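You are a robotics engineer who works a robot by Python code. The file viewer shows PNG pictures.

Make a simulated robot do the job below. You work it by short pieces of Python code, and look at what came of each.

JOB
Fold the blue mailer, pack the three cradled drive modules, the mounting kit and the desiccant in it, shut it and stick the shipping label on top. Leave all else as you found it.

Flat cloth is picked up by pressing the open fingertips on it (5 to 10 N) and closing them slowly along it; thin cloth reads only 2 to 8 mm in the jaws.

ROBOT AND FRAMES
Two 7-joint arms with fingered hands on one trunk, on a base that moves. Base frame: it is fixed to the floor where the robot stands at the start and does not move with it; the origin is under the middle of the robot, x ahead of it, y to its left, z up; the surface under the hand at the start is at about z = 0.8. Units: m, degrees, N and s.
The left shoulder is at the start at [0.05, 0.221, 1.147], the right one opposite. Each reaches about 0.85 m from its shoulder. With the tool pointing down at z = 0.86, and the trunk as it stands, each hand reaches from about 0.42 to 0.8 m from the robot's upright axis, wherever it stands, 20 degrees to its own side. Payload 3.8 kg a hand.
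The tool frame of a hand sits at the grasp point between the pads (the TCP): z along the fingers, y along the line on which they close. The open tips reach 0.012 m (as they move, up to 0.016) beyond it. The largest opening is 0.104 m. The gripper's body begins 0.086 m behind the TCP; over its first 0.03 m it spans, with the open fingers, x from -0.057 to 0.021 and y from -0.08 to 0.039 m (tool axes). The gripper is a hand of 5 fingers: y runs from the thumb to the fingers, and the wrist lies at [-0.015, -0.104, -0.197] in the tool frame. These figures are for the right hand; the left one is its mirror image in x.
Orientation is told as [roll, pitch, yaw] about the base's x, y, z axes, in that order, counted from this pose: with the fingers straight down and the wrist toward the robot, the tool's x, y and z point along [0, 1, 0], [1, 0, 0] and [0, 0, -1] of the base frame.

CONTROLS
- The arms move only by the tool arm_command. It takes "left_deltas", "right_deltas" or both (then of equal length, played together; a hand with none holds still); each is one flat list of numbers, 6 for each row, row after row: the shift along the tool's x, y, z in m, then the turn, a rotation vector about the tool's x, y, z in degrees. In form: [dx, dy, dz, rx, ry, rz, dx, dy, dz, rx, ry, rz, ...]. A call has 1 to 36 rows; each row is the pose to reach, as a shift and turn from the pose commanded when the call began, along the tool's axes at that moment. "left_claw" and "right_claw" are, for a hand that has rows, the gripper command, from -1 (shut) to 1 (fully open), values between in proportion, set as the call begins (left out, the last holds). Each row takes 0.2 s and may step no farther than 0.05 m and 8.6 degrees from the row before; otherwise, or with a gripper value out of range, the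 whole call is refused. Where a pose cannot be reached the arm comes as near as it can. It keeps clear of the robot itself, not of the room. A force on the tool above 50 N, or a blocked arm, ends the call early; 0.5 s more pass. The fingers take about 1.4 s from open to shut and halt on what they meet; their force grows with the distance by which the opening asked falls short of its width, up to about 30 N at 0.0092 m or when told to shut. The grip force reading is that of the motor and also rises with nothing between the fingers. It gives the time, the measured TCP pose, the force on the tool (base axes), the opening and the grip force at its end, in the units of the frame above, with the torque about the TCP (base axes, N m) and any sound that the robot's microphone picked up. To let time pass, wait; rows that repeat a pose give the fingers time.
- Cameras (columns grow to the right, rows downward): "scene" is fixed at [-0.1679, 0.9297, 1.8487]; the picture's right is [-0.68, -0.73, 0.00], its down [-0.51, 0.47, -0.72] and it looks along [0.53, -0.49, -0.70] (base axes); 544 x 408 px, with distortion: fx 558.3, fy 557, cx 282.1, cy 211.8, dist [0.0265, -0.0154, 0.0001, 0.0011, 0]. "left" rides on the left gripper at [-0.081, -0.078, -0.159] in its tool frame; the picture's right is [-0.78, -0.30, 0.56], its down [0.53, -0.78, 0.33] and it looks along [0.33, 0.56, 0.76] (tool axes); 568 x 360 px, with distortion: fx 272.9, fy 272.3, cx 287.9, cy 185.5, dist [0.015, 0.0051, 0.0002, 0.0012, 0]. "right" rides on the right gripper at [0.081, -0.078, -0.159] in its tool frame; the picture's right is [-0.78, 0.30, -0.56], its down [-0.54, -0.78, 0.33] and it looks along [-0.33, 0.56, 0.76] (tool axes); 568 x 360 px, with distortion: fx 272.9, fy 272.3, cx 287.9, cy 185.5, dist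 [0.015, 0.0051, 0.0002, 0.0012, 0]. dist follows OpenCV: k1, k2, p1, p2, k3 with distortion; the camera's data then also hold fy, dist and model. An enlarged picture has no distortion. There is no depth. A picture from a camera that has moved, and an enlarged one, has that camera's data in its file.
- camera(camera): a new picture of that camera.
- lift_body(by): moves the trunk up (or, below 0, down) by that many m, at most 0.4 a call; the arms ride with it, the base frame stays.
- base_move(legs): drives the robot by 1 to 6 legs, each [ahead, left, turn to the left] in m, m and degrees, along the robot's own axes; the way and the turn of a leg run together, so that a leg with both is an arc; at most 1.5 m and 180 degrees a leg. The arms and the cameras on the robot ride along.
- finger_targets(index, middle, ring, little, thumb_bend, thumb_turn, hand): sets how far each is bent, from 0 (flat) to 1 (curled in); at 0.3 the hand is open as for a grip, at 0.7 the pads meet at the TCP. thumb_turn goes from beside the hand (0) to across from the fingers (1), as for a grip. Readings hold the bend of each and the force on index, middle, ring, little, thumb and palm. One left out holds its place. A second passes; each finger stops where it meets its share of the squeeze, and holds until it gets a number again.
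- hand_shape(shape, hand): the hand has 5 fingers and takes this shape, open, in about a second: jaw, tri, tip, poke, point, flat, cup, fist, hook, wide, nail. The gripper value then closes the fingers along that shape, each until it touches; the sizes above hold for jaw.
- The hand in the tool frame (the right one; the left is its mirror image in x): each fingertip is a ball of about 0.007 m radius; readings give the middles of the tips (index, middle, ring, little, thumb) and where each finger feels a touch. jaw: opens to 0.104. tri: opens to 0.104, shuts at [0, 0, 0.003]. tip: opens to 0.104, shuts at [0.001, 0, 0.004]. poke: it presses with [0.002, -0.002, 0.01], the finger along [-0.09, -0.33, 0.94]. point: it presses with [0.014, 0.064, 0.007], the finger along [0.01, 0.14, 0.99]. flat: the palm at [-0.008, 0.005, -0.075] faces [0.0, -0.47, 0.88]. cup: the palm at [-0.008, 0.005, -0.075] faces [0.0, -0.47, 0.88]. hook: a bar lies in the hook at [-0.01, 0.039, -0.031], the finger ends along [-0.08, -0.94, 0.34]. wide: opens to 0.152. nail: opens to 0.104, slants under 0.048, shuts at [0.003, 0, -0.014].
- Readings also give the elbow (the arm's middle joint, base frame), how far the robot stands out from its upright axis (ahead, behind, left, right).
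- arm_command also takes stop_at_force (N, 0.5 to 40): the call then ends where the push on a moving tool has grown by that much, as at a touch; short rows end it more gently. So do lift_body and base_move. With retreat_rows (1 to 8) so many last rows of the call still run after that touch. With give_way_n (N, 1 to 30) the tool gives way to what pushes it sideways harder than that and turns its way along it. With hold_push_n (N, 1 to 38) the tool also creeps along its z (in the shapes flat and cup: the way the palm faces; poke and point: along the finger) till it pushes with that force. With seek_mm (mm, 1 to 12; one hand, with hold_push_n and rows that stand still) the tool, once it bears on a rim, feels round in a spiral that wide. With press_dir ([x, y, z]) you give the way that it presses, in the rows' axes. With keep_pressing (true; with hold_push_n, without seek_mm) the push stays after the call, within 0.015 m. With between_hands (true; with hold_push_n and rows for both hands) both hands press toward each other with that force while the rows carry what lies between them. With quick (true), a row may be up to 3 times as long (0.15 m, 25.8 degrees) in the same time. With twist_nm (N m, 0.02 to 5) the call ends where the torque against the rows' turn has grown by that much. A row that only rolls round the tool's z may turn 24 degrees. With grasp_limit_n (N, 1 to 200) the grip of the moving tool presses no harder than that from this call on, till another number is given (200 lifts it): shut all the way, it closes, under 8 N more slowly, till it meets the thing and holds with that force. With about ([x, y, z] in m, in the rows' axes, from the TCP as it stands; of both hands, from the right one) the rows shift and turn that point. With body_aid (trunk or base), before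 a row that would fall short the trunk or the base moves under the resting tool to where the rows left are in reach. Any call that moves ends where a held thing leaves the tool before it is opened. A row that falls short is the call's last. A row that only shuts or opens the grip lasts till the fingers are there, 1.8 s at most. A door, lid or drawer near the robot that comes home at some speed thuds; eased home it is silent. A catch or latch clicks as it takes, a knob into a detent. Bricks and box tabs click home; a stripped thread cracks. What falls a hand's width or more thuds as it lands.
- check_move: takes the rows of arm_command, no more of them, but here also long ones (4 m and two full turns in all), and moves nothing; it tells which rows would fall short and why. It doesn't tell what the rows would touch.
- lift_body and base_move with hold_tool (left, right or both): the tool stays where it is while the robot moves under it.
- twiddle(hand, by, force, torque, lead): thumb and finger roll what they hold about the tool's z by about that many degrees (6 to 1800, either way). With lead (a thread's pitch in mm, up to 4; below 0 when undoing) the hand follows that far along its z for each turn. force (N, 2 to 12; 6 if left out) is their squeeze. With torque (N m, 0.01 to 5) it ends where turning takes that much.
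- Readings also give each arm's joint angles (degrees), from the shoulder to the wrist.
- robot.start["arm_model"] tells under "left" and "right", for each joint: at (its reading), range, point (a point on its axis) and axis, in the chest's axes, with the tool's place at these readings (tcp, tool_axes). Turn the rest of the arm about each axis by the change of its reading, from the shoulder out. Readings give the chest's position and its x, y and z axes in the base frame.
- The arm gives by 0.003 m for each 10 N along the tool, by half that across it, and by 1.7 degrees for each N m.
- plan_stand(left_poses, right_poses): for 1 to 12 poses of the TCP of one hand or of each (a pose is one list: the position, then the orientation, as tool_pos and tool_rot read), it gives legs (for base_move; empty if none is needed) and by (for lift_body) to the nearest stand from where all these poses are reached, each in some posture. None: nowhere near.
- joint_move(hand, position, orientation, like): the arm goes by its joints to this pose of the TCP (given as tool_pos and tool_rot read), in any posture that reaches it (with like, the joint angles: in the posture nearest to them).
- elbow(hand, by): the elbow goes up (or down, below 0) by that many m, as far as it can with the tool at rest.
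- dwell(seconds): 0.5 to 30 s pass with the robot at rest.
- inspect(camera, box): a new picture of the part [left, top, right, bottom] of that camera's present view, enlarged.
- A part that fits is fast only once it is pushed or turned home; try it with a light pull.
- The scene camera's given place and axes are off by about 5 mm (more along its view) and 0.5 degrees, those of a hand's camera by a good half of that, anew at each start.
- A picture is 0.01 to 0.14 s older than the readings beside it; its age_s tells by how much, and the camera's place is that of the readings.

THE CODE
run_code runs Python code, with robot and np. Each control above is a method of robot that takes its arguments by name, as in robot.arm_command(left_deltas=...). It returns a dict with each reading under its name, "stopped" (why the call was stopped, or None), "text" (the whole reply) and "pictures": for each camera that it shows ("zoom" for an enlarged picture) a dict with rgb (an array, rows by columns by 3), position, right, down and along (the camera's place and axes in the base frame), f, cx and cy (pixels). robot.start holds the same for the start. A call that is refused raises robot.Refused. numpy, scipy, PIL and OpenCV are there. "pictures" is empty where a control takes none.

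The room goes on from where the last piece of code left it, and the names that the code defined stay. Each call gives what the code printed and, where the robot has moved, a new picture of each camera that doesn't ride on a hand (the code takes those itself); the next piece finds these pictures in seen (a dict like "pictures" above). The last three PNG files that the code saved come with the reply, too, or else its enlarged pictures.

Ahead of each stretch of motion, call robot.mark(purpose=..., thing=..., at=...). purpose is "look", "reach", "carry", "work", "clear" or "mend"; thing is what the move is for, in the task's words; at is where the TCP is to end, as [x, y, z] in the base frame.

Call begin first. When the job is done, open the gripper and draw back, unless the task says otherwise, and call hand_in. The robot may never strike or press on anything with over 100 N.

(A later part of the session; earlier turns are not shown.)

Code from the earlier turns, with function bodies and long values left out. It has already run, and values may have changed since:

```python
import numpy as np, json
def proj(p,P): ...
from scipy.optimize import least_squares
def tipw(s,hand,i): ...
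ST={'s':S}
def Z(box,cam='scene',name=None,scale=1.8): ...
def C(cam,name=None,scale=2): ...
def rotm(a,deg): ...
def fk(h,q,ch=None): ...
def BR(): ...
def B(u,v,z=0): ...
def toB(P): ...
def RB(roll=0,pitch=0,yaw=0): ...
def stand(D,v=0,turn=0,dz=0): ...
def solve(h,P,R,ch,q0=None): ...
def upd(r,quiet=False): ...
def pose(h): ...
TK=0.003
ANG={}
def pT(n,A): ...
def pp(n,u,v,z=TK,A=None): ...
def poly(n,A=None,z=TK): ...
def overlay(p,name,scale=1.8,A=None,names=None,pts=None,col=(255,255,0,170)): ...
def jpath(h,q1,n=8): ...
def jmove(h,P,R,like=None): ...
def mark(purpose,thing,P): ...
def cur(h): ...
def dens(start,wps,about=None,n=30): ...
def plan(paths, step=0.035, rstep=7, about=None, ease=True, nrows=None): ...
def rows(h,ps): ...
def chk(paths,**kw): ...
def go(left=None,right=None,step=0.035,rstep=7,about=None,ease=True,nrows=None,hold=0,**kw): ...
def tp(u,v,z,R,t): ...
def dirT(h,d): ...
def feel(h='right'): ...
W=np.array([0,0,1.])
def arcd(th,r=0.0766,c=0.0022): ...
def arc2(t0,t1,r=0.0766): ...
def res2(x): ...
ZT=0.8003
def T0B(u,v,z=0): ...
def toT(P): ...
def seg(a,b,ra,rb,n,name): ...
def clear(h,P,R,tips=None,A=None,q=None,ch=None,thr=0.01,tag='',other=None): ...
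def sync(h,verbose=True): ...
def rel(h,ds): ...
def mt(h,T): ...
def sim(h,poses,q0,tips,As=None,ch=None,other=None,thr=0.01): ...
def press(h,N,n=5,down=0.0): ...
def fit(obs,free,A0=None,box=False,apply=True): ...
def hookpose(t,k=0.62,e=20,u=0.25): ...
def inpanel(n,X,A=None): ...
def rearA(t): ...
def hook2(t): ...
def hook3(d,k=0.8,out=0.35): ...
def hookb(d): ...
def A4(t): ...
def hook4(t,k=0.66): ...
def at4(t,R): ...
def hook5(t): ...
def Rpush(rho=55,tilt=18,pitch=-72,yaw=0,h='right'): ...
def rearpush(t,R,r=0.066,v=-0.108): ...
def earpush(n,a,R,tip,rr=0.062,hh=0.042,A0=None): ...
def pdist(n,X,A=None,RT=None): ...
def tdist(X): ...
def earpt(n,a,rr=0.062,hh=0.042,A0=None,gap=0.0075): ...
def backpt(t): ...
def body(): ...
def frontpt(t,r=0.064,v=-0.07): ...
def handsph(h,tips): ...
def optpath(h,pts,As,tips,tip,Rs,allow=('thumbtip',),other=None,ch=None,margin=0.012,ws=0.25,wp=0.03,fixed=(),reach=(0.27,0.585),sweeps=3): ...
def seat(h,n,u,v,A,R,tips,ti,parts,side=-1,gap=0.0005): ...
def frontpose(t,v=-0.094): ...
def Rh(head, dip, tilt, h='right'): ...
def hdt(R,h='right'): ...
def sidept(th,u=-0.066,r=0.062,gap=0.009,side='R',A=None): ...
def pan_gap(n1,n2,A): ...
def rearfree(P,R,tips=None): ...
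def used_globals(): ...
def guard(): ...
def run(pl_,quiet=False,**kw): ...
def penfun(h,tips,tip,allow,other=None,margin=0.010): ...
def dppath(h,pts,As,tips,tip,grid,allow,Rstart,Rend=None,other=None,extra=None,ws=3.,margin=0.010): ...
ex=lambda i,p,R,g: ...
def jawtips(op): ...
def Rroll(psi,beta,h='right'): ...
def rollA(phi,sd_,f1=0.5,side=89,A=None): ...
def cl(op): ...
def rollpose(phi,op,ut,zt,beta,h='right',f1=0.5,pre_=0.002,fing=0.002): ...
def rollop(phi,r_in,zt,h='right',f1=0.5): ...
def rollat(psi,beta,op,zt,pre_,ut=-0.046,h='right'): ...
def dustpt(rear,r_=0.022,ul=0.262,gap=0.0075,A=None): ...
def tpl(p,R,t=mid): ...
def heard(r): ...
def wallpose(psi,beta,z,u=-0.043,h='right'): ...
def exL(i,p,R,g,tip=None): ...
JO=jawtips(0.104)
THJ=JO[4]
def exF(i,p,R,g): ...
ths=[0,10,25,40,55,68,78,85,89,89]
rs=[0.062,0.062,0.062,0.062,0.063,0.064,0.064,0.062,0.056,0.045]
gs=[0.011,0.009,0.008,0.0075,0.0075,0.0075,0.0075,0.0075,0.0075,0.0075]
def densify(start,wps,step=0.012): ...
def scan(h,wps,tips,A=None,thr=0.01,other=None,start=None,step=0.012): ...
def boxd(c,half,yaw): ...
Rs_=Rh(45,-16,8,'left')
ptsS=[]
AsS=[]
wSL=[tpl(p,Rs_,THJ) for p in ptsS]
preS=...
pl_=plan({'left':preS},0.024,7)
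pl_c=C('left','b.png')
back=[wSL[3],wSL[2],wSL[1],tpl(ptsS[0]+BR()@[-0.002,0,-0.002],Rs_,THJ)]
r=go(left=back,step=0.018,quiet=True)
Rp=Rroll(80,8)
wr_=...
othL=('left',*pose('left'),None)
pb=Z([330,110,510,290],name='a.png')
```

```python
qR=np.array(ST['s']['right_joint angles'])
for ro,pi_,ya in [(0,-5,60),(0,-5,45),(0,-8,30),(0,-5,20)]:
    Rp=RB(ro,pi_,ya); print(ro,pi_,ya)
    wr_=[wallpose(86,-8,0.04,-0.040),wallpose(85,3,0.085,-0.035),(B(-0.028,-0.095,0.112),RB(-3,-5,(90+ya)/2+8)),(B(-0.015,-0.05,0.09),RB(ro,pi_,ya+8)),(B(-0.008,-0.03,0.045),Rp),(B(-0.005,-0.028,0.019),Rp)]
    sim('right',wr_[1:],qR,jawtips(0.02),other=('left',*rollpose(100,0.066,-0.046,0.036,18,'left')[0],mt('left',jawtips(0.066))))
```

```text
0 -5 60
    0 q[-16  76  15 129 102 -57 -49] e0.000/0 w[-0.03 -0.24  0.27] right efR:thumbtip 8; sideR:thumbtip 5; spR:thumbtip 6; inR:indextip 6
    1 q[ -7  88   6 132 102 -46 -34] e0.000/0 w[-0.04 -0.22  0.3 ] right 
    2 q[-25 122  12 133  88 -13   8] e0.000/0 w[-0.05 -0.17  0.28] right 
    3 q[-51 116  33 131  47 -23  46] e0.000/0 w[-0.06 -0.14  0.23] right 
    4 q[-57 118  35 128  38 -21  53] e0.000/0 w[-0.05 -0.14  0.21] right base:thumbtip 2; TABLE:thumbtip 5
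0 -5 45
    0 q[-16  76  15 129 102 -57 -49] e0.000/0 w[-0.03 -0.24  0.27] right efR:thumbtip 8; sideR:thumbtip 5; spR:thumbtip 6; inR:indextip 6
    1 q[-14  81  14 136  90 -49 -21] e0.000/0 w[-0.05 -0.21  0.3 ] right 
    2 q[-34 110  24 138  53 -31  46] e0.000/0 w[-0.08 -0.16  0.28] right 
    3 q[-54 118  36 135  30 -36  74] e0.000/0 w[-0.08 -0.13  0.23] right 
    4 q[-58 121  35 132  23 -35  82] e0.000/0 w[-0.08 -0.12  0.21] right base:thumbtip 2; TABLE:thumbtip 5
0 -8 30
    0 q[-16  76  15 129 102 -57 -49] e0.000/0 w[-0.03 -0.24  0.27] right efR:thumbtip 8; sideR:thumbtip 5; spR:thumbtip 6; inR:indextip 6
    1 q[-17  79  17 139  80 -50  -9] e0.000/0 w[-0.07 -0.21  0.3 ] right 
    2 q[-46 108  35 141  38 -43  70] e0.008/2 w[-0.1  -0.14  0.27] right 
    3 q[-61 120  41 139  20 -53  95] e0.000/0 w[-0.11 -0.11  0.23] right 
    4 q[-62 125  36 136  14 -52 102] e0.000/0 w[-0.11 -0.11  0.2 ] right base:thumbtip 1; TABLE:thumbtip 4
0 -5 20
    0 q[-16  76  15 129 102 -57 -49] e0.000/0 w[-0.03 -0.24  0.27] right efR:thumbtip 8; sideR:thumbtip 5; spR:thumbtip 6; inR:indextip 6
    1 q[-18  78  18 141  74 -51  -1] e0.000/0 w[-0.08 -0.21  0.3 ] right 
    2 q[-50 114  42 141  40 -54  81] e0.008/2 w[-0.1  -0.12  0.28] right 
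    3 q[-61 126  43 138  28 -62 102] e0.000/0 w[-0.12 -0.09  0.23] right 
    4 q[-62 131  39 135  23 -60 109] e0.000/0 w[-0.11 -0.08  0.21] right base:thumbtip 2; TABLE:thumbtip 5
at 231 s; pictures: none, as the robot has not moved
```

```python
x_,y_,hd_=ST['s']['robot x, y, heading']; print(np.round(toB(np.array([x_,y_,ZT])),3),hd_)
ch2=stand(0.515,0.0,0)
print([np.round(toB(fk(h,np.zeros(7),ch2)[2][1]),3) for h in ('left','right')])
qR2=solve('right',*pose('right'),ch2,ST['s']['right_joint angles']); qL2=solve('left',*pose('left'),ch2,ST['s']['left_joint angles'])
Rp=RB(0,-4,35)
wr_=[wallpose(86,-8,0.04,-0.040),wallpose(85,3,0.085,-0.035),(B(-0.028,-0.095,0.112),RB(-3,-5,70)),(B(-0.015,-0.05,0.09),RB(0,-4,45)),(B(-0.008,-0.033,0.045),Rp),(B(-0.005,-0.03,0.019),Rp)]
sim('right',wr_,qR2,jawtips(0.02),ch=ch2,other=('left',*rollpose(100,0.066,-0.046,0.036,18,'left')[0],mt('left',jawtips(0.066))))
qq=sim('left',wSL,qL2,JO,AsS,ch=ch2,thr=0)
wl_=[rollpose(ph,0.08,-0.05,0.042,b,'left')[0] for ph,b in ((0,36),(30,32),(60,26))]+[rollat(58,18,0.066,0.036,0,h='left'),rollat(73,10,0.046,0.034,0,h='left'),wallpose(85,-5,0.03,h='left'),wallpose(86,-18,0.015,h='left')]
qq=sim('left',wl_,qq,jawtips(0.05),ch=ch2,thr=-0.01)
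```

```text
[-0.452 -0.009  0.   ] 24.4
[array([-0.465,  0.216,  0.346]), array([-0.465, -0.226,  0.346])]
   right [-63. 144.  40.  89. 161. -48. -81.] 0.018 5.8 elbow [-0.22 -0.38  0.4 ] wrist [ 0.   -0.24  0.22]
   left [   2.    2.   16.   70.  154.  -91. -120.] 0.0 0.0 elbow [-0.47  0.23  0.05] wrist [-0.2   0.32 -0.11]
    0 q[-63 141  42  90 161 -46 -83] e0.000/0 w[ 0.   -0.24  0.23] right efR:thumbtip 8; sideR:thumbtip 5; inR:indextip 6
    1 q[-56 133  45 101 151 -39 -79] e0.000/0 w[-0.03 -0.24  0.27] right efR:thumbtip 8; sideR:thumbtip 5; spR:thumbtip 6; inR:indextip 6
    2 q[-44 138  36 111 144 -20 -49] e0.000/0 w[-0.07 -0.21  0.3 ] right 
    3 q[-52 144  44 113  69 -21  47] e0.000/0 w[-0.09 -0.14  0.28] right 
    4 q[-63 144  50 113  46 -30  71] e0.010/2 w[-0.1  -0.13  0.24] right 
    5 q[-63 144  46 113  38 -26  79] e0.025/3 w[-0.1  -0.14  0.22] right base:thumbtip 2; TABLE:thumbtip 5
    0 q[   3    0   19   71  151  -91 -118] e0.000/0 w[-0.2   0.32 -0.11] left 
    1 q[   2   -2   21   74  149  -90 -115] e0.000/0 w[-0.19  0.32 -0.1 ] left 
    2 q[   2   -3   21   79  148  -87 -113] e0.000/0 w[-0.19  0.32 -0.08] left 
    3 q[   1   -5   21   83  147  -85 -112] e0.000/0 w[-0.19  0.31 -0.07] left 
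    4 q[   0   -6   21   87  146  -83 -111] e0.000/0 w[-0.19  0.3  -0.05] left 
    5 q[  -1   -8   19   89  145  -81 -111] e0.000/0 w[-0.19  0.29 -0.04] left 
    6 q[  -2   -8   18   91  145  -79 -112] e0.000/0 w[-0.19  0.28 -0.04] left 
    7 q[  -2   -8   17   91  145  -79 -113] e0.000/0 w[-0.19  0.27 -0.04] left 
    8 q[  -1   -8   16   89  145  -79 -114] e0.000/0 w[-0.18  0.27 -0.04] left 
    0 q[   2    1   13   88  137  -77 -110] e0.000/0 w[-0.16  0.3  -0.02] left 
    1 q[   1   10    9   96  127  -72 -106] e0.000/0 w[-0.14  0.32  0.03] left 
    2 q[  4  22   3 103 115 -66 -97] e0.000/0 w[-0.13  0.32  0.1 ] left 
    3 q[ 15  35 -10 107  98 -65 -79] e0.000/0 w[-0.09  0.3   0.17] left 
    4 q[ 28  39 -21 105  88 -72 -66] e0.000/0 w[-0.07  0.27  0.21] left 
    5 q[ 42  37 -33  92  86 -86 -57] e0.000/0 w[-0.01  0.24  0.22] left 
    6 q[ 50  32 -39  77  91 -93 -56] e0.000/0 w[0.03 0.24 0.19] left
at 231 s; pictures: none, as the robot has not moved
```

```python
print(np.round(toB(np.array(ST['s']['right_elbow'])),3))
for seed in ([20,40,-20,115,90,-80,-55],[0,60,0,120,95,-70,-60]):
    q1=solve('right',*pose('right'),None,seed)
    Rp=RB(0,-4,60)
    wr_=[wallpose(86,-8,0.04,-0.040),wallpose(85,3,0.085,-0.035),(B(-0.028,-0.095,0.112),RB(-3,-5,78)),(B(-0.015,-0.05,0.09),RB(0,-4,66)),(B(-0.008,-0.033,0.045),Rp),(B(-0.005,-0.03,0.019),Rp)]
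    sim('right',wr_,q1,jawtips(0.02),thr=0)
```

```text
[-0.15  -0.423  0.388]
   right [ 11.  54. -10. 110.  96. -84. -49.] 0.0 0.0 elbow [-0.24 -0.42  0.17] wrist [ 0.03 -0.24  0.19]
    0 q[  2  59  -2 119  94 -75 -47] e0.000/0 w[ 0.   -0.24  0.23] right 
    1 q[ -7  61  11 129  93 -71 -47] e0.000/0 w[-0.03 -0.24  0.27] right 
    2 q[ -1  65   7 135  84 -66 -26] e0.000/0 w[-0.05 -0.21  0.3 ] right 
    3 q[ 15  60 -14 133  67 -65  -5] e0.000/0 w[-0.05 -0.16  0.28] right 
    4 q[ 15  55 -22 131  54 -62   2] e0.000/0 w[-0.05 -0.14  0.23] right 
    5 q[ 14  54 -25 128  51 -59   1] e0.000/0 w[-0.05 -0.14  0.21] right 
   right [ 13.  59. -14. 110.  99. -79. -50.] 0.0 0.0 elbow [-0.23 -0.43  0.19] wrist [ 0.03 -0.24  0.19]
    0 q[  3  65  -6 119  99 -70 -48] e0.000/0 w[ 0.   -0.24  0.23] right 
    1 q[-10  68  12 129  97 -64 -47] e0.000/0 w[-0.03 -0.24  0.27] right 
    2 q[ -4  73   7 135  88 -58 -25] e0.000/0 w[-0.05 -0.21  0.3 ] right 
    3 q[ 19  65 -19 133  69 -61  -3] e0.000/0 w[-0.05 -0.16  0.28] right 
    4 q[ 18  59 -26 131  55 -59   5] e0.000/0 w[-0.05 -0.14  0.23] right 
    5 q[ 17  57 -29 128  52 -56   3] e0.000/0 w[-0.05 -0.14  0.21] right
at 231 s; pictures: none, as the robot has not moved
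```

```python
Rp=RB(0,-4,60)
mark('mend','mailer floor (hold it down)',B(-0.005,-0.03,0.014))
r=upd(robot.elbow(hand='right',by=-0.19),True); print(heard(r)); feel('right'); print(np.round(toB(np.array(r['right_elbow'])),3))
sync('right',False)
c_=chk(dict(right=wr_))
pb=Z([330,110,510,290],name='a.png'); overlay(pb,'a.png',1.8)
```

```text
[]
right tcpB [-0.041  -0.1246  0.015 ] rpyB [16.6 -3.4 92.4] F [ 0.3  2.1 16.7] open 0.0097 ff [11.2, 12.1, 10.6, 0.1, 19.4, 3.8] q [-60. 107.  40. 110. 137. -49. -67.]
    idx [-0.0494 -0.1139  0.0147] mid [-0.0321 -0.1136  0.0113] thumb [-0.0427 -0.1328  0.0131]
    touch [[0.0081, 0.0064, 0.0034], [-0.0115, 0.006, 0.0037], [-0.0291, 0.0049, 0.0023], None, [0.0014, -0.0034, 0.0008]] tips [0.0074, 0.011, 0.0032] [0.0016, -0.0083, 0.002] T [-0.14 -0.44  0.23]
[-0.163 -0.44   0.36 ]
CHECK 10 every row is in reach
right fingertips at the last pose, as now bent (base frame): [[0.392, -0.148, 0.816], [0.409, -0.156, 0.817], [0.423, -0.163, 0.822], [0.438, -0.17, 0.831], [0.39, -0.168, 0.817]]
at 232 s; pictures: scene, a.png
```

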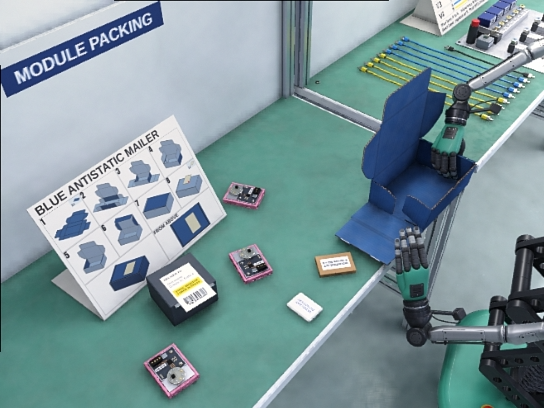

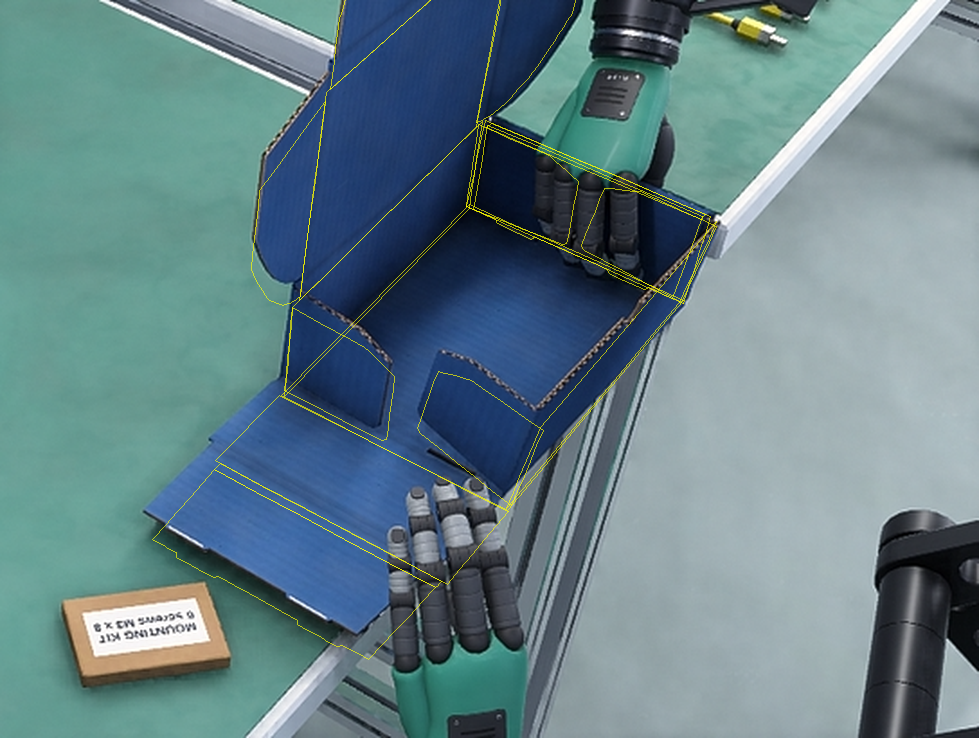

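```python
obs_=[('inL',77.2,286.7,TK,143,512),('sideL',84.5,205.2,TK,209,438),('base',-27,121,TK,427,450),('front',-160.5,124.7,0,537,408),('front',-160.5,-124.7,0,722,217),('rear',160.2,-124.7,TK,481,121),('erL',143,203,0,391,361)]
def f_(x):
    o=[]
    for n,u,v,z,px,py in obs_:
        X=toB(pp(n,u/1000,v/1000,z,{**ANG,'sideL':x[4]})); piv=np.array([0,-0.1288,0])
        X=rotm([0,0,1],x[2])@(rotm([1,0,0],x[3])@(X-piv))+piv+[x[0]/1000,x[1]/1000,0]
        o+=list(proj(pb,B(*X))+0.5-np.array([px,py])/1.8)
    return o
s_=least_squares(f_,np.zeros(5)); print(np.round(s_.x,1),np.round(s_.fun,1))
```

```text
[ 2.3 -0.  -0.9  2.4 -0. ] [ 0.7 -0.1 -0.2  0.3 -0.1 -0.6  1.9  1.7 -1.7  2.   0.9 -2.3 -1.6 -1.2]
at 232 s; pictures: none, as the robot has not moved
```

```python
sync('right',False); P,R=cur('right')
Rn=BR()@rotm([0,0,1],3.2)@rotm([-1,0,0],2.5)@rotm([0,1,0],-2.5)@BR().T@R
r=go(right=[(P+BR()@[-0.002,0.002,0.004],Rn)],step=0.004,rstep=2,quiet=True); print(heard(r)); feel('right')
pb=Z([330,110,510,290],name='a.png'); overlay(pb,'a.png',1.8)
```

```text
[]
right tcpB [-0.043  -0.1248  0.0161] rpyB [14.7 -1.  95.3] F [ 1.6 -1.   9. ] open 0.0097 ff [10.8, 8.0, 3.2, 0.0, 19.7, 0.0] q [-58. 110.  37. 111. 136. -47. -68.]
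    idx [-0.0501 -0.1145  0.0152] mid [-0.0345 -0.1136  0.0122] thumb [-0.0443 -0.1332  0.0144]
    touch [[0.0058, 0.0077, 0.0039], [-0.0121, 0.0051, 0.005], [-0.0293, 0.0056, 0.0041], None, [0.0015, -0.0029, 0.0005]] tips [0.0056, 0.0109, 0.0026] [0.0016, -0.0083, 0.002] T [ 0.11 -0.1   0.03]
at 233 s; pictures: scene, a.png
```

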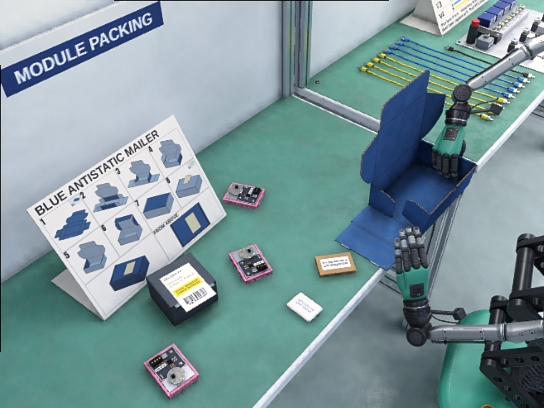

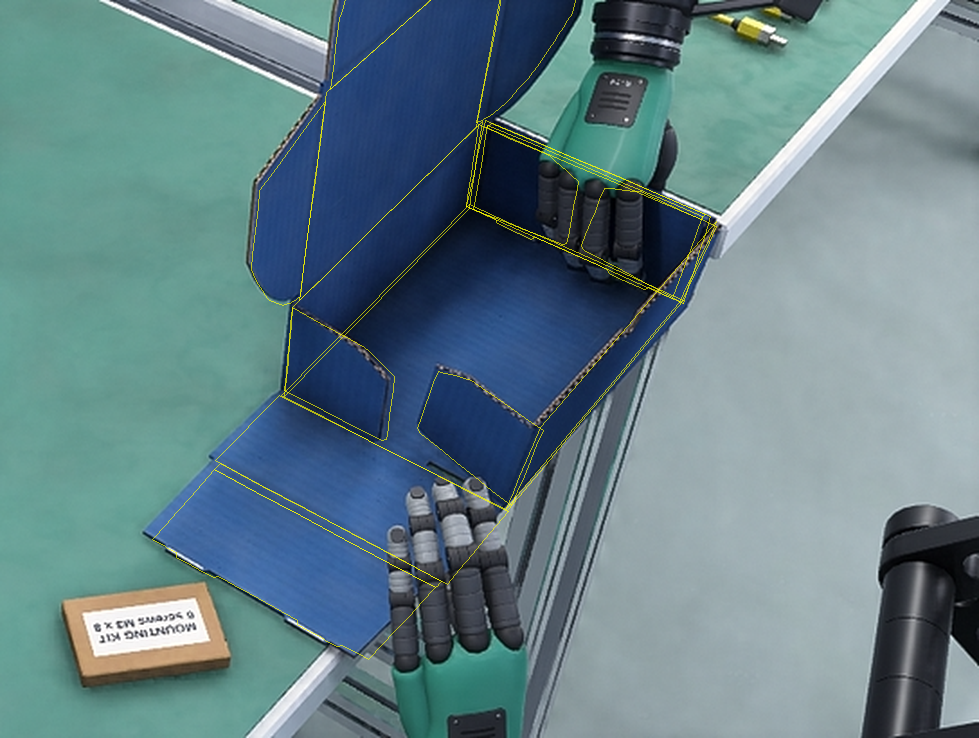

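```python
sync('right',False); P,R=cur('right')
r=go(right=[(P+W*0.005,R)],nrows=1,quiet=True,right_claw=cl(0.028)); print(heard(r)); feel('right')
sync('right',False)
r=go(right=wr_[:3],step=0.028,quiet=True); print(heard(r)); feel('right'); print(np.round(toB(np.array(r['right_elbow'])),3))
pb=Z([330,110,510,290],name='a.png'); overlay(pb,'a.png',1.8)
sim('right',wr_[3:],r['right_joint angles'],jawtips(0.012),thr=0)
```

```text
[]
right tcpB [-0.044  -0.1243  0.018 ] rpyB [15.1 -0.9 95.4] F [-1.5 -0.1 -0.4] open 0.0134 ff [0.5, 0.3, 0.0, 0.0, 0.6, 0.1] q [-58. 109.  36. 111. 136. -48. -67.]
    idx [-0.0515 -0.1117  0.0169] mid [-0.0351 -0.1117  0.0129] thumb [-0.0453 -0.1348  0.0167]
    touch [[0.0069, 0.0063, 0.0032], None, None, None, [0.0003, -0.0028, 0.0027]] tips [0.0057, 0.0133, 0.0029] [0.0019, -0.0103, 0.0017] T [ 0.02 -0.    0.03]
[]
right tcpB [-0.0285 -0.0942  0.1127] rpyB [-3.1 -4.9 78.2] F [-0.   0.5  0.2] open 0.0282 ff [0.0, 0.0, 0.1, 0.0, 0.0, 0.0] q [-38.  88.  37. 135.  96. -45. -25.]
    idx [-0.0296 -0.0731  0.1102] mid [-0.0137 -0.0756  0.1107] thumb [-0.0326 -0.1156  0.1078]
    touch None tips [0.0057, 0.0202, 0.0039] [-0.0002, -0.0221, 0.003] T [0.   0.02 0.01]
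[-0.236 -0.48   0.335]
    0 q[-40 107  32 133  79 -29  10] e0.000/0 w[-0.05 -0.16  0.28] right 
    1 q[-53 115  36 131  52 -25  40] e0.000/0 w[-0.05 -0.14  0.23] right 
    2 q[-58 118  36 128  43 -23  48] e0.000/0 w[-0.05 -0.14  0.21] right
at 236 s; pictures: scene, a.png
```

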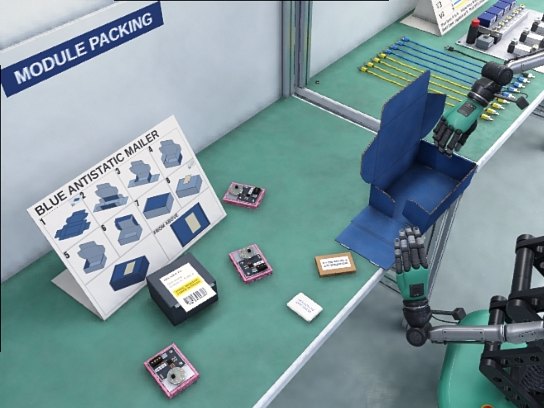

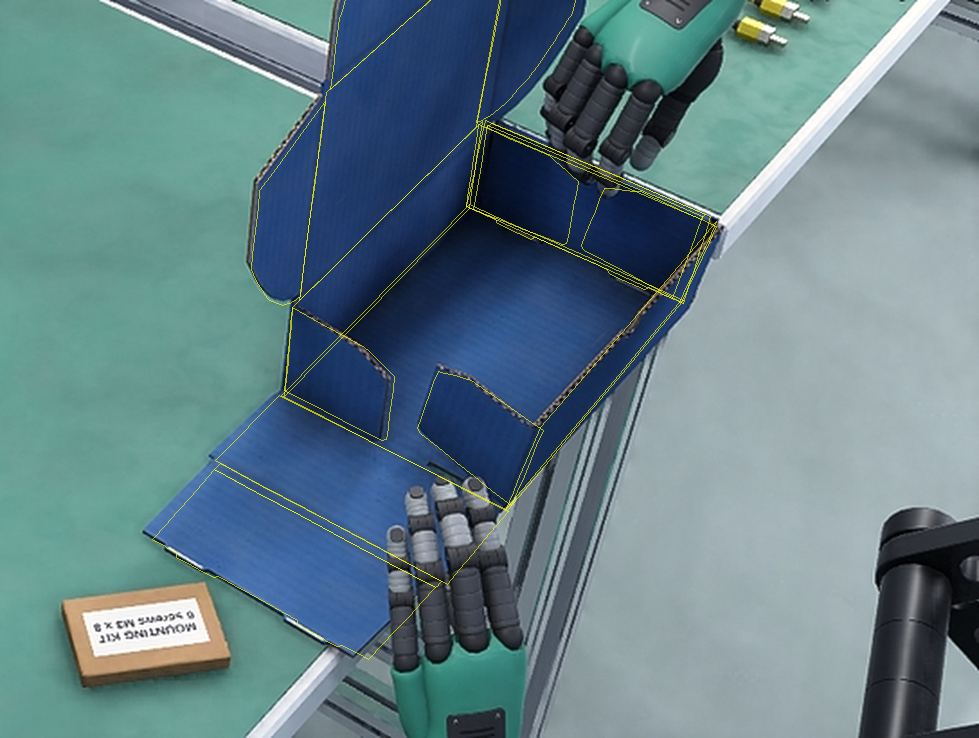

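```python
r=upd(robot.elbow(hand='right',by=-0.15),True); print(heard(r)); feel('right'); print(np.round(toB(np.array(r['right_elbow'])),3))
qq=sim('right',wr_[3:],r['right_joint angles'],jawtips(0.012),thr=0)
if qq[5]<-35:
    sync('right',False)
    r=go(right=wr_[3:5]+[(B(-0.005,-0.03,0.0165),Rp)],step=0.028,quiet=True,right_claw=-0.8); print(heard(r)); feel('right')
    r=press('right',22,n=5,down=0.004); feel('right')
pb=Z([330,110,510,290],name='a.png')
pl_c=Z([230,270,450,360],'left',name='b.png')
```

```text
[]
right tcpB [-0.0284 -0.0946  0.1126] rpyB [-3.1 -5.1 78.3] F [-0.2 -0.6 -0.6] open 0.0282 ff [0.1, 0.1, 0.1, 0.0, 0.0, 0.1] q [  1.  57.   7. 135.  81. -73. -26.]
    idx [-0.0296 -0.0735  0.1102] mid [-0.0137 -0.076   0.1107] thumb [-0.0325 -0.116   0.1077]
    touch None tips [0.0057, 0.0202, 0.0039] [-0.0002, -0.0221, 0.003] T [ 0.01  0.02 -0.01]
[-0.258 -0.438  0.186]
    0 q[ 13  54 -10 134  65 -70  -7] e0.000/0 w[-0.05 -0.16  0.28] right 
    1 q[ 12  50 -18 131  52 -66  -1] e0.000/0 w[-0.05 -0.14  0.23] right 
    2 q[ 11  50 -21 128  50 -62  -2] e0.000/0 w[-0.05 -0.14  0.21] right 
[]
right tcpB [-0.0069 -0.0298  0.0154] rpyB [ 0.  -4.  59.7] F [ 1.2 -0.2  2.8] open 0.0104 ff [0.1, 0.1, 0.0, 0.0, 2.9, 0.0] q [ 10.  47. -19. 128.  49. -63.  -3.]
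    idx [-0.0064 -0.0158  0.0129] mid [ 0.0091 -0.0243  0.0119] thumb [-0.0126 -0.0399  0.0115]
    touch [None, None, None, None, [0.0038, -0.0168, 0.011]] tips [0.0067, 0.0121, 0.0034] [-0.0001, -0.0118, 0.0031] T [-0.03  0.01  0.04]
right tcpB [-0.0071 -0.0294  0.0155] rpyB [-0.2 -3.8 59.8] F [-1.1 -2.5 20. ] open 0.0095 ff [0.1, 0.1, 0.0, 0.0, 21.2, 0.0] q [ 11.  47. -20. 127.  49. -64.  -3.]
    idx [-0.0067 -0.0154  0.0129] mid [ 0.0089 -0.0238  0.012 ] thumb [-0.0128 -0.0394  0.0116]
    touch [None, None, None, None, [0.0027, -0.0159, 0.0121]] tips [0.0067, 0.0121, 0.0034] [-0.0001, -0.0118, 0.0031] T [-0.26  0.19 -0.01]
at 241 s; pictures: scene, a.png, b.png
```

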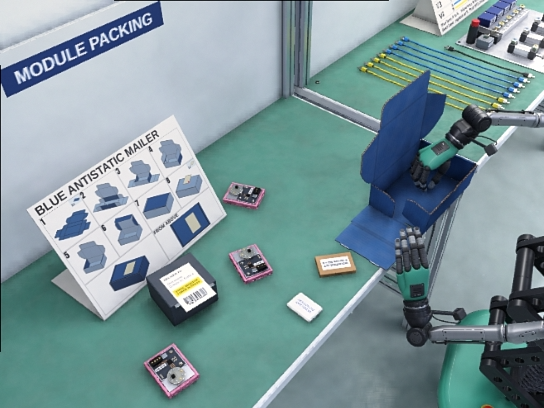

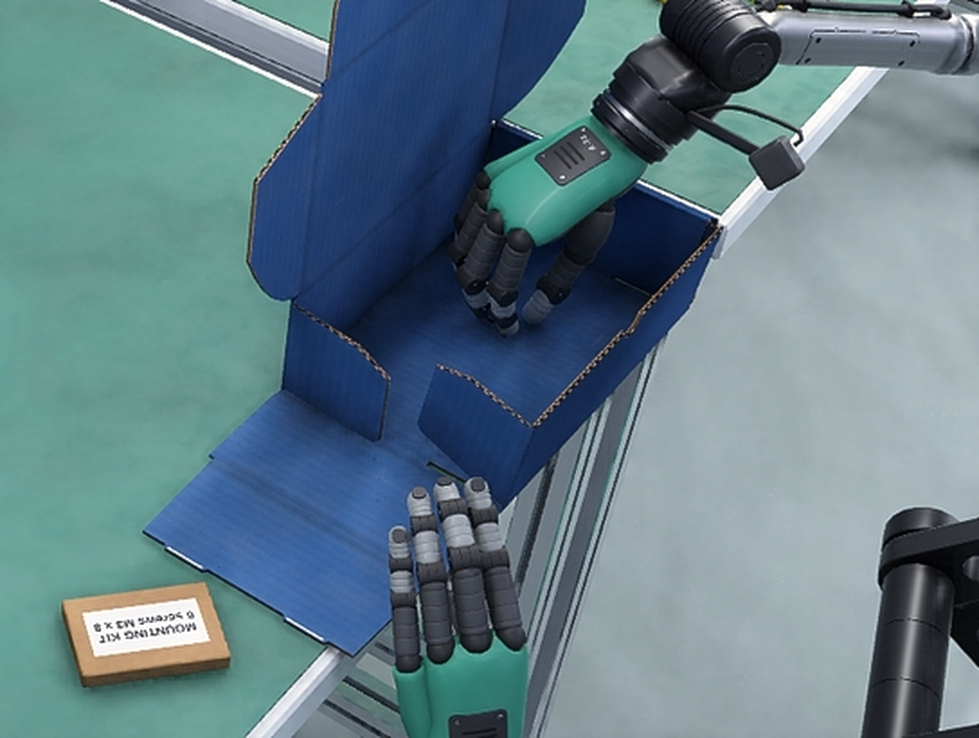

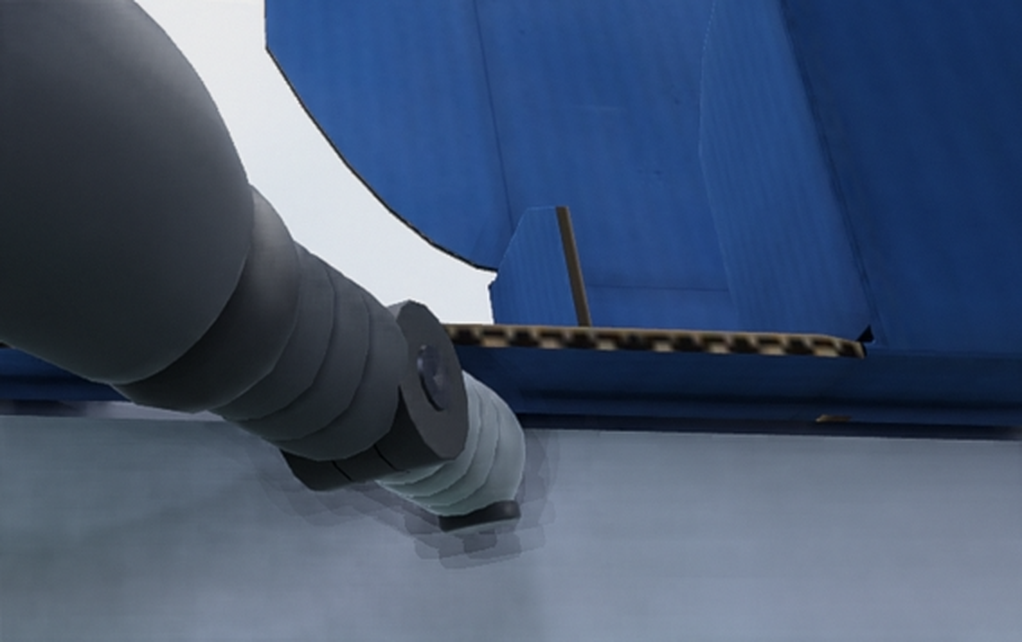

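```python
A=fit([(pb,1.8,[('inL',77.2,286.7,142,531),('inL',-77.2,286.7,353,654),('sideL',84.5,205.2,209,456),('base',-27,121,428,463),('front',-160.5,124.7,534,427,0),('front',-160.5,-124.7,722,227,0),('rear',160.2,-124.7,494,122),('erL',143,203,387,377,0),('efL',-143,203,439,366),('lid',323,116.7,322,88,0)])],['front','rear','lid','erL','efL'],box=True)
overlay(pb,'a.png',1.8); feel('left')
th_now=toB(tipw(ST['s'],'left',4)); Rs_=Rh(45,-16,8,'left')
us=[th_now[0]+0.0005,th_now[0]+0.001,-0.072,-0.068,-0.068,-0.068,-0.068,-0.066,-0.060]
ptsS=[];AsS=[]
for t,u,rr,g in zip(ths,us,rs,gs):
    p_,A_=sidept(t,u,rr,g,'L',ANG); ptsS.append(p_); AsS.append(A_)
wSL=[tpl(p,Rs_,THJ) for p in ptsS]
sim('left',wSL,ST['s']['left_joint angles'],JO,AsS,other=('right',*pose('right'),None),thr=0.008)
for t in (60,70,75,80,85,90): print(t,round(1000*min(pan_gap('dustL','inL',{**ANG,'sideL':t}),pan_gap('inL','dustL',{**ANG,'sideL':t})),1),end='; ')
```

```text
{'front': np.float64(86.6), 'rear': np.float64(87.6), 'lid': np.float64(1.4), 'erL': np.float64(86.6), 'efL': np.float64(105.8)} box (array([-0.001, -0.   ]), np.float64(6.09)) res mm [ 0.8 -0.6 -0.2  0.5  0.4 -1.3 -0.1  0.2 -0.6  0.6  0.2  0.1 -1.2  0.7  0.4  0.5  0.   0.1  0.2 -0.5]
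left tcpB [-0.0889  0.2045  0.0438] rpyB [-153.7  -72.1  109.5] F [ 0.2 -0.3  0.1] open 0.1039 ff [0.0, 0.0, 0.0, 0.0, 0.0, 0.1] q [   3.    1.    3.   70.  151.  -92. -118.]
    idx [-0.0969  0.2155  0.1016] mid [-0.0846  0.2265  0.0991] thumb [-0.0815  0.1864 -0.012 ]
    touch None tips [-0.0059, 0.059, 0.0031] [0.0002, -0.0591, 0.0017] T [-0.   -0.01  0.  ]
    0 q[   4    1    5   68  149  -94 -115] e0.000/0 w[-0.2   0.32 -0.11] left sideL:thumbdist 4; TABLE:thumbtip 4
    1 q[   3    0    6   72  148  -92 -113] e0.000/0 w[-0.2   0.32 -0.1 ] left sideL:thumbtip 2; TABLE:thumbtip 4
    2 q[   3   -2    6   76  147  -89 -111] e0.000/0 w[-0.19  0.32 -0.08] left sideL:thumbtip 1; spL:thumbdist 7
    3 q[   2   -3    6   80  145  -86 -110] e0.000/0 w[-0.19  0.31 -0.07] left sideL:thumbtip 0
    4 q[   0   -4    5   84  145  -84 -109] e0.000/0 w[-0.19  0.3  -0.05] left sideL:thumbtip 0
    5 q[  -1   -5    4   87  144  -82 -109] e0.000/0 w[-0.19  0.29 -0.04] left sideL:thumbtip 1
    6 q[  -2   -5    3   89  144  -81 -110] e0.000/0 w[-0.19  0.28 -0.04] left sideL:thumbtip 1
    7 q[  -2   -5    2   89  144  -80 -111] e0.000/0 w[-0.19  0.27 -0.04] left sideL:thumbtip 0
    8 q[  -1   -5    1   87  144  -81 -112] e0.000/0 w[-0.18  0.27 -0.04] left sideL:thumbtip 0
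60 24.1; 70 7.5; 75 6.0; 80 5.3; 85 4.9; 90 4.9;
at 241 s; pictures: a.png
```

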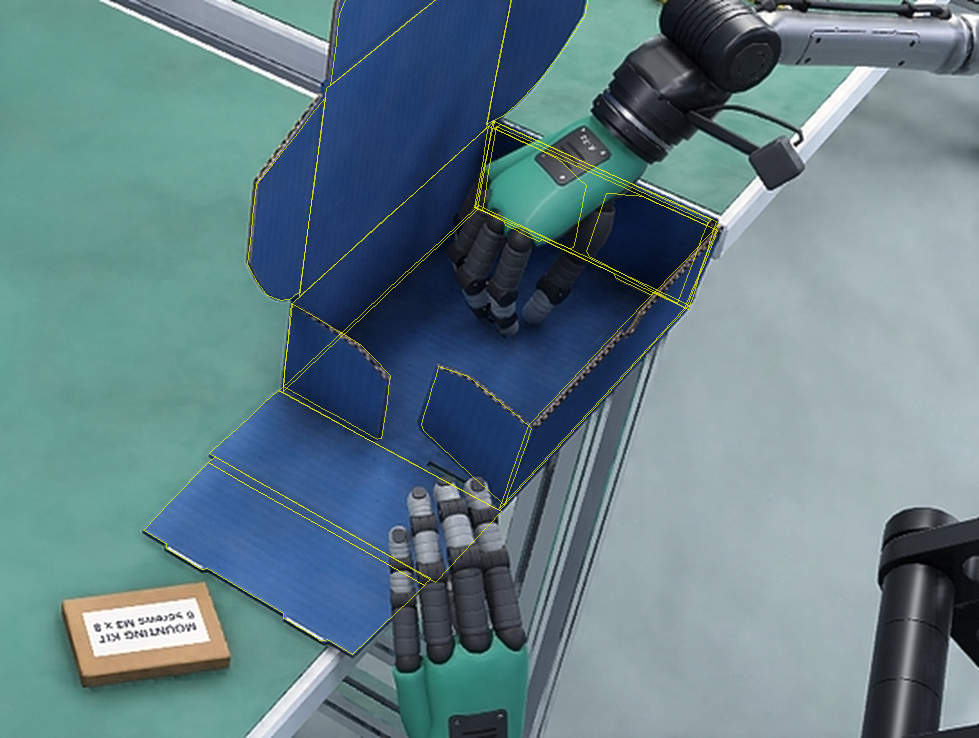

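```python
ptsS=[sidept(t,u,0.061,g,'L',ANG)[0] for t,u,g in [(0,-0.0788,0.0105),(6,-0.0788,0.008),(12,-0.0765,0.008),(20,-0.071,0.008)]]+ptsS[3:]
wSL=[tpl(p,Rs_,THJ) for p in ptsS]
sync('left',False)
mark('work','left side wall of the mailer',wSL[-1][0])
r=go(left=wSL[:7],step=0.012,quiet=True); print(heard(r)); feel('left'); feel('right')
pb=Z([330,110,510,290],name='a.png'); overlay(pb,'a.png',1.8,{**ANG,'sideL':66})
pl_c=C('left','b.png'); overlay(pl_c,'b.png',2,{**ANG,'sideL':66},names=['sideL','inL','front','efL','dustL'])
```

```text
[]
left tcpB [-0.0761  0.1785  0.113 ] rpyB [-154.4  -72.   108.4] F [ 1.9  1.2 -2.1] open 0.099 ff [0.1, 0.0, 0.0, 0.0, 2.1, 0.1] q [  -1.   -1.    0.   87.  148.  -80. -112.]
    idx [-0.084   0.1897  0.1708] mid [-0.0714  0.2004  0.1683] thumb [-0.0689  0.1617  0.0592]
    touch [None, None, None, None, [-0.0033, -0.0566, 0.0071]] tips [-0.0059, 0.059, 0.0031] [0.001, -0.0568, 0.0013] T [ 0.13 -0.04  0.09]
right tcpB [-0.0032 -0.0288  0.0165] rpyB [-0.2 -3.8 61.8] F [-1.5 -2.8 23.6] open 0.0108 ff [0.0, 0.1, 0.0, 0.0, 23.4, 0.0] q [ 11.  47. -20. 127.  49. -64.  -3.]
    idx [-0.0033 -0.0148  0.0139] mid [ 0.0125 -0.0226  0.013 ] thumb [-0.0096 -0.0403  0.0123]
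    touch [None, None, None, None, [0.0037, -0.0161, 0.0116]] tips [0.0067, 0.0121, 0.0034] [0.0002, -0.0134, 0.0033] T [-0.29  0.24  0.03]
at 243 s; pictures: scene, a.png, b.png
```

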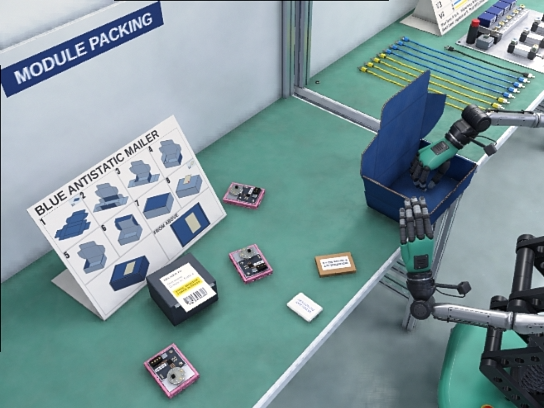

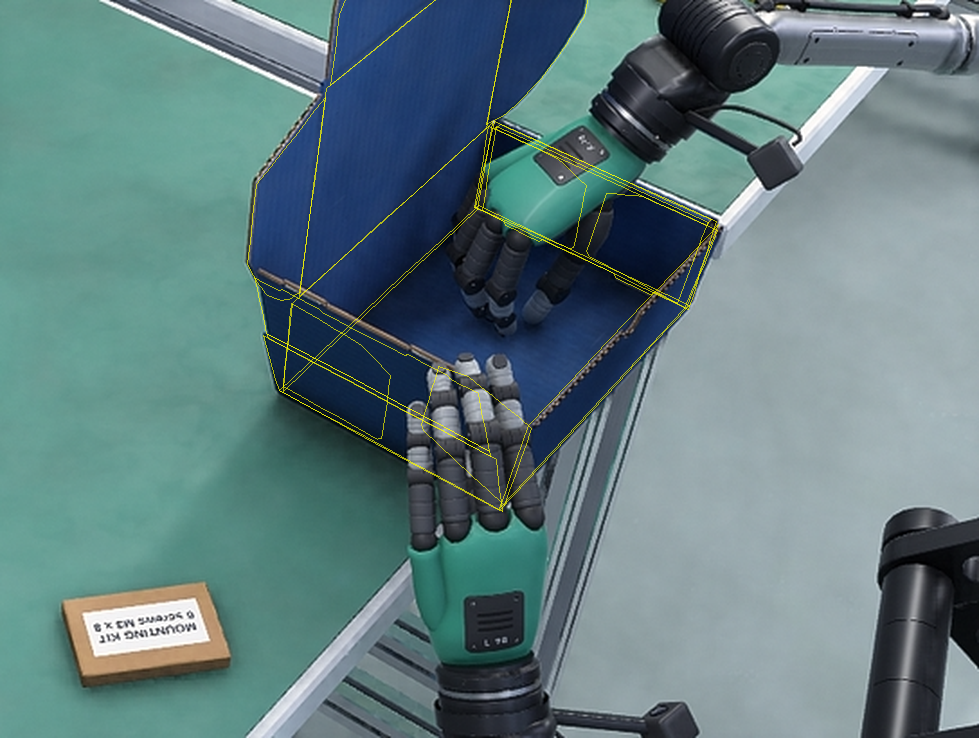

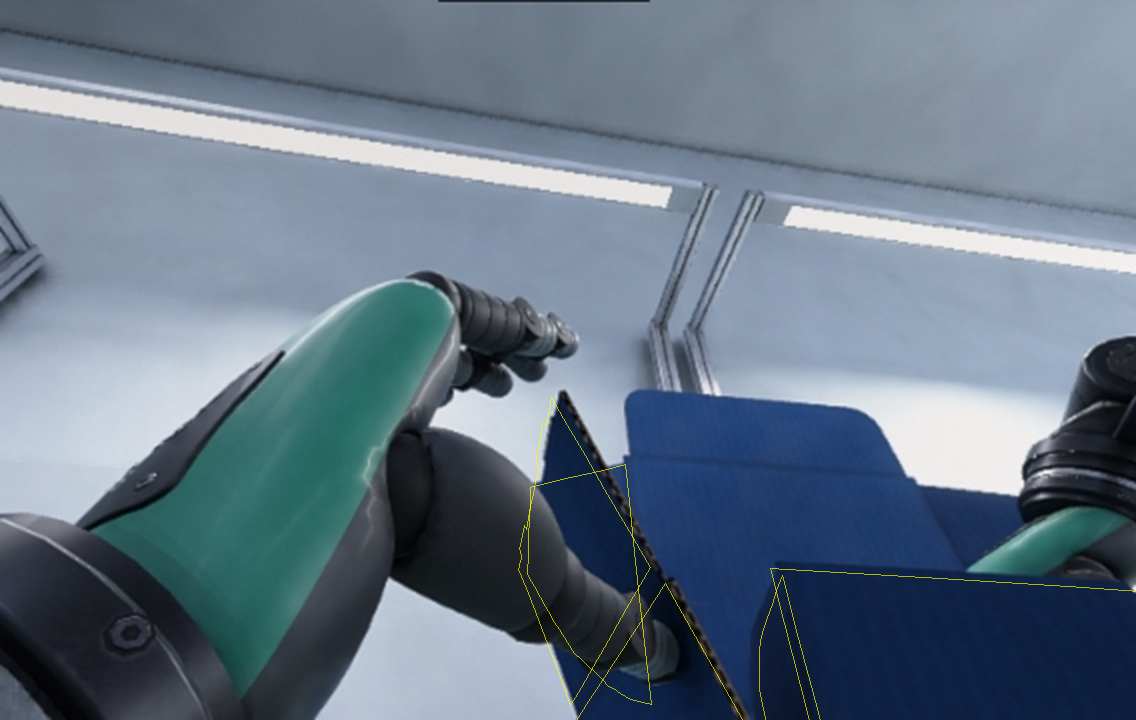

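```python
oth=('right',*pose('right'),None)
wA=[rollpose(ph,0.08,ut,zt,b,'left')[0] for ph,ut,zt,b in ((-8,-0.052,0.044,36),(0,-0.05,0.042,35),(20,-0.045,0.042,34),(40,-0.038,0.042,32),(60,-0.03,0.040,30))]
AA=[rollA(max(ph,0),'L',0.15) for ph in (-8,0,20,40,60)]
wB=[rollat(44,28,0.066,0.039,-0.001,-0.02,'left'),rollat(58,26,0.066,0.036,-0.002,-0.01,'left')]
wC=[rollat(65,25,0.046,0.036,0.001,-0.004,'left'),rollat(74,24,0.046,0.034,0.0,0.002,'left')]
wD=[rollat(80,24,0.024,0.033,0.0,0.004,'left'),rollat(85,24,0.009,0.033,0.0,0.004,'left')]
qq=sim('left',wSL[7:],ST['s']['left_joint angles'],JO,[{**ANG,'sideL':t} for t in (78,85,89)],other=oth)
qq=sim('left',wA,qq,jawtips(0.08),AA,other=oth)
qq=sim('left',wB,qq,jawtips(0.066),[rollA(p,'L',0.15) for p in (86,104)],other=oth)
qq=sim('left',wC,qq,jawtips(0.046),[rollA(p,'L',0.15) for p in (122,132)],other=oth)
qq=sim('left',wD,qq,jawtips(0.012),[rollA(p,'L',0.33) for p in (165,180)],other=oth)
for p in (75,90,105,120): clear('right',*pose('right'),None,rollA(p,'L',0.15),thr=0.04,tag=str(p))
chk(dict(left=wSL[7:]+wA+wB+wC+wD),step=0.02)
```

```text
0 q[  -2   -2    0   89  147  -79 -112] e0.000/0 w[-0.19  0.28 -0.04] left sideL:thumbtip 1; spL:thumbtip 9
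    1 q[  -2   -3    0   89  146  -79 -112] e0.000/0 w[-0.19  0.27 -0.04] left sideL:thumbtip 0
    2 q[  -1   -4    0   87  145  -80 -113] e0.000/0 w[-0.18  0.27 -0.04] left sideL:thumbtip 0
    0 q[   4    2   -3   83  140  -80 -108] e0.000/0 w[-0.16  0.3  -0.04] left sideL:thumbtip -2; inL:indextip 6
    1 q[   5    4   -4   84  137  -79 -108] e0.000/0 w[-0.15  0.31 -0.02] left sideL:thumbtip -2; inL:indextip -2
    2 q[   6    9   -6   90  130  -75 -108] e0.000/0 w[-0.15  0.32  0.01] left sideL:thumbtip -2; inL:indextip -3
    3 q[   9   14  -10   94  123  -71 -105] e0.000/0 w[-0.13  0.32  0.05] left sideL:thumbtip -2; inL:indextip -4
    4 q[  13   19  -15   98  115  -67 -100] e0.000/0 w[-0.12  0.32  0.09] left sideL:thumbtip -2; inL:indextip -4
    0 q[ 19  24 -20  99 107 -65 -95] e0.000/0 w[-0.1   0.32  0.12] left sideL:thumbtip 1; inL:indextip -3
    1 q[ 27  27 -28 102  96 -63 -86] e0.000/0 w[-0.09  0.29  0.16] left sideL:thumbtip 2; inL:indextip -4
    0 q[ 31  29 -32 102  90 -63 -82] e0.000/0 w[-0.08  0.28  0.18] left erL:thumbtip 4; sideL:thumbtip -1; inL:indextip -7
    1 q[ 37  29 -38 103  82 -65 -76] e0.000/0 w[-0.07  0.26  0.2 ] left erL:thumbtip 0; sideL:thumbtip 0; spL:thumbbase 7; inL:indextip -5
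    0 q[ 40  30 -42 103  78 -66 -73] e0.000/0 w[-0.06  0.25  0.21] left efL:indexdist -2; erL:thumbtip -4; sideL:thumbtip -6; spL:thumbbase 8; inL:indextip -3
    1 q[ 43  31 -44 104  75 -67 -70] e0.000/0 w[-0.06  0.24  0.22] left efL:index -7; erL:thumbtip 1; sideL:thumbtip 1; spL:littledist 6; inL:middletip 1
    75 right base:thumbtip 2; rear:little 27; lid:palm 26; efR:flange 40; sideR:flange 37; spR:flange 33; inR:flange 34; TABLE:thumbtip 5
    90 right base:thumbtip 2; rear:little 27; lid:palm 26; inL:palm 38; efR:flange 40; sideR:flange 37; spR:flange 33; inR:flange 34; TABLE:thumbtip 5
    105 right base:thumbtip 2; rear:little 27; lid:palm 26; inL:index 39; efR:flange 40; sideR:flange 37; spR:flange 33; inR:flange 34; TABLE:thumbtip 5
    120 right base:thumbtip 2; rear:little 27; lid:palm 26; efR:flange 40; sideR:flange 37; spR:flange 33; inR:flange 34; TABLE:thumbtip 5
CHECK 18 every row is in reach
left fingertips at the last pose, as now bent (base frame): [[0.385, -0.066, 0.84], [0.401, -0.064, 0.846], [0.415, -0.063, 0.855], [0.42, -0.057, 0.879], [0.379, 0.05, 0.833]]
at 243 s; pictures: scene
```

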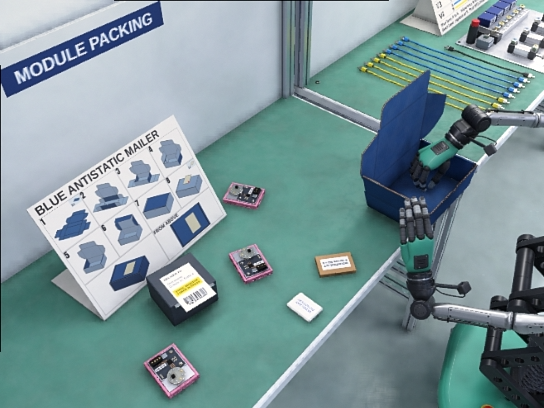

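```python
sync('left',False)
r=go(left=wSL[7:],step=0.012,quiet=True); print(heard(r)); feel('left')
if r['left_finger forces'][4]<5:
    sync('left',False); mark('work','left inner wall of the mailer',wA[-1][0])
    r=go(left=wA,step=0.013,rstep=6,quiet=True,left_claw=cl(0.08),grasp_limit_n=12); print(heard(r)); feel('left'); feel('right')
pb=Z([330,110,510,290],name='a.png'); overlay(pb,'a.png',1.8,rollA(54,'L',0.15))
pl_c=C('left','b.png'); overlay(pl_c,'b.png',2,rollA(54,'L',0.15),names=['sideL','inL','front'])
pr=C('right','c.png'); overlay(pr,'c.png',2,rollA(54,'L',0.15),names=['efL','erL','inL','front'])
```

```text
[]
left tcpB [-0.0681  0.1578  0.1135] rpyB [-154.5  -72.2  108.5] F [-0.9  4.   0.9] open 0.0965 ff [0.0, 0.0, 0.1, 0.0, 3.9, 0.0] q [  -1.   -0.   -4.   87.  150.  -78. -116.]
    idx [-0.076   0.1688  0.1713] mid [-0.0634  0.1795  0.1689] thumb [-0.062  0.139  0.06 ]
    touch [None, None, None, None, [-0.004, -0.0651, 0.0074]] tips [-0.0059, 0.059, 0.0031] [-0.0012, -0.057, 0.0021] T [ 0.24  0.07 -0.01]
[]
left tcpB [-0.0339  0.1141  0.0861] rpyB [ 29.7 -58.  -90.1] F [-1.5  5.2  3.2] open 0.0767 ff [2.4, 0.0, 0.0, 0.0, 3.2, 0.0] q [  15.   22.  -18.   98.  119.  -65. -102.]
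    idx [-0.0374  0.0867  0.1182] mid [-0.023   0.0933  0.1232] thumb [-0.0318  0.136   0.0452]
    touch [[-0.0087, 0.0433, 0.0107], None, None, None, [-0.0011, -0.0435, 0.0087]] tips [-0.0061, 0.0417, 0.0037] [0.0002, -0.0463, 0.0037] T [ 0.01  0.03 -0.03]
right tcpB [-0.0037 -0.029   0.0167] rpyB [-0.3 -4.  61.7] F [-0.1 -1.8 21.2] open 0.0097 ff [0.0, 0.0, 0.0, 0.1, 21.8, 0.0] q [ 11.  47. -20. 127.  49. -64.  -3.]
    idx [-0.0037 -0.015   0.0141] mid [ 0.0121 -0.0229  0.0132] thumb [-0.0101 -0.0405  0.0125]
    touch [None, None, None, None, [0.0028, -0.0154, 0.0122]] tips [0.0067, 0.0121, 0.0034] [0.0002, -0.0134, 0.0033] T [-0.28  0.25 -0.02]
at 247 s; pictures: scene, a.png, b.png, c.png
```

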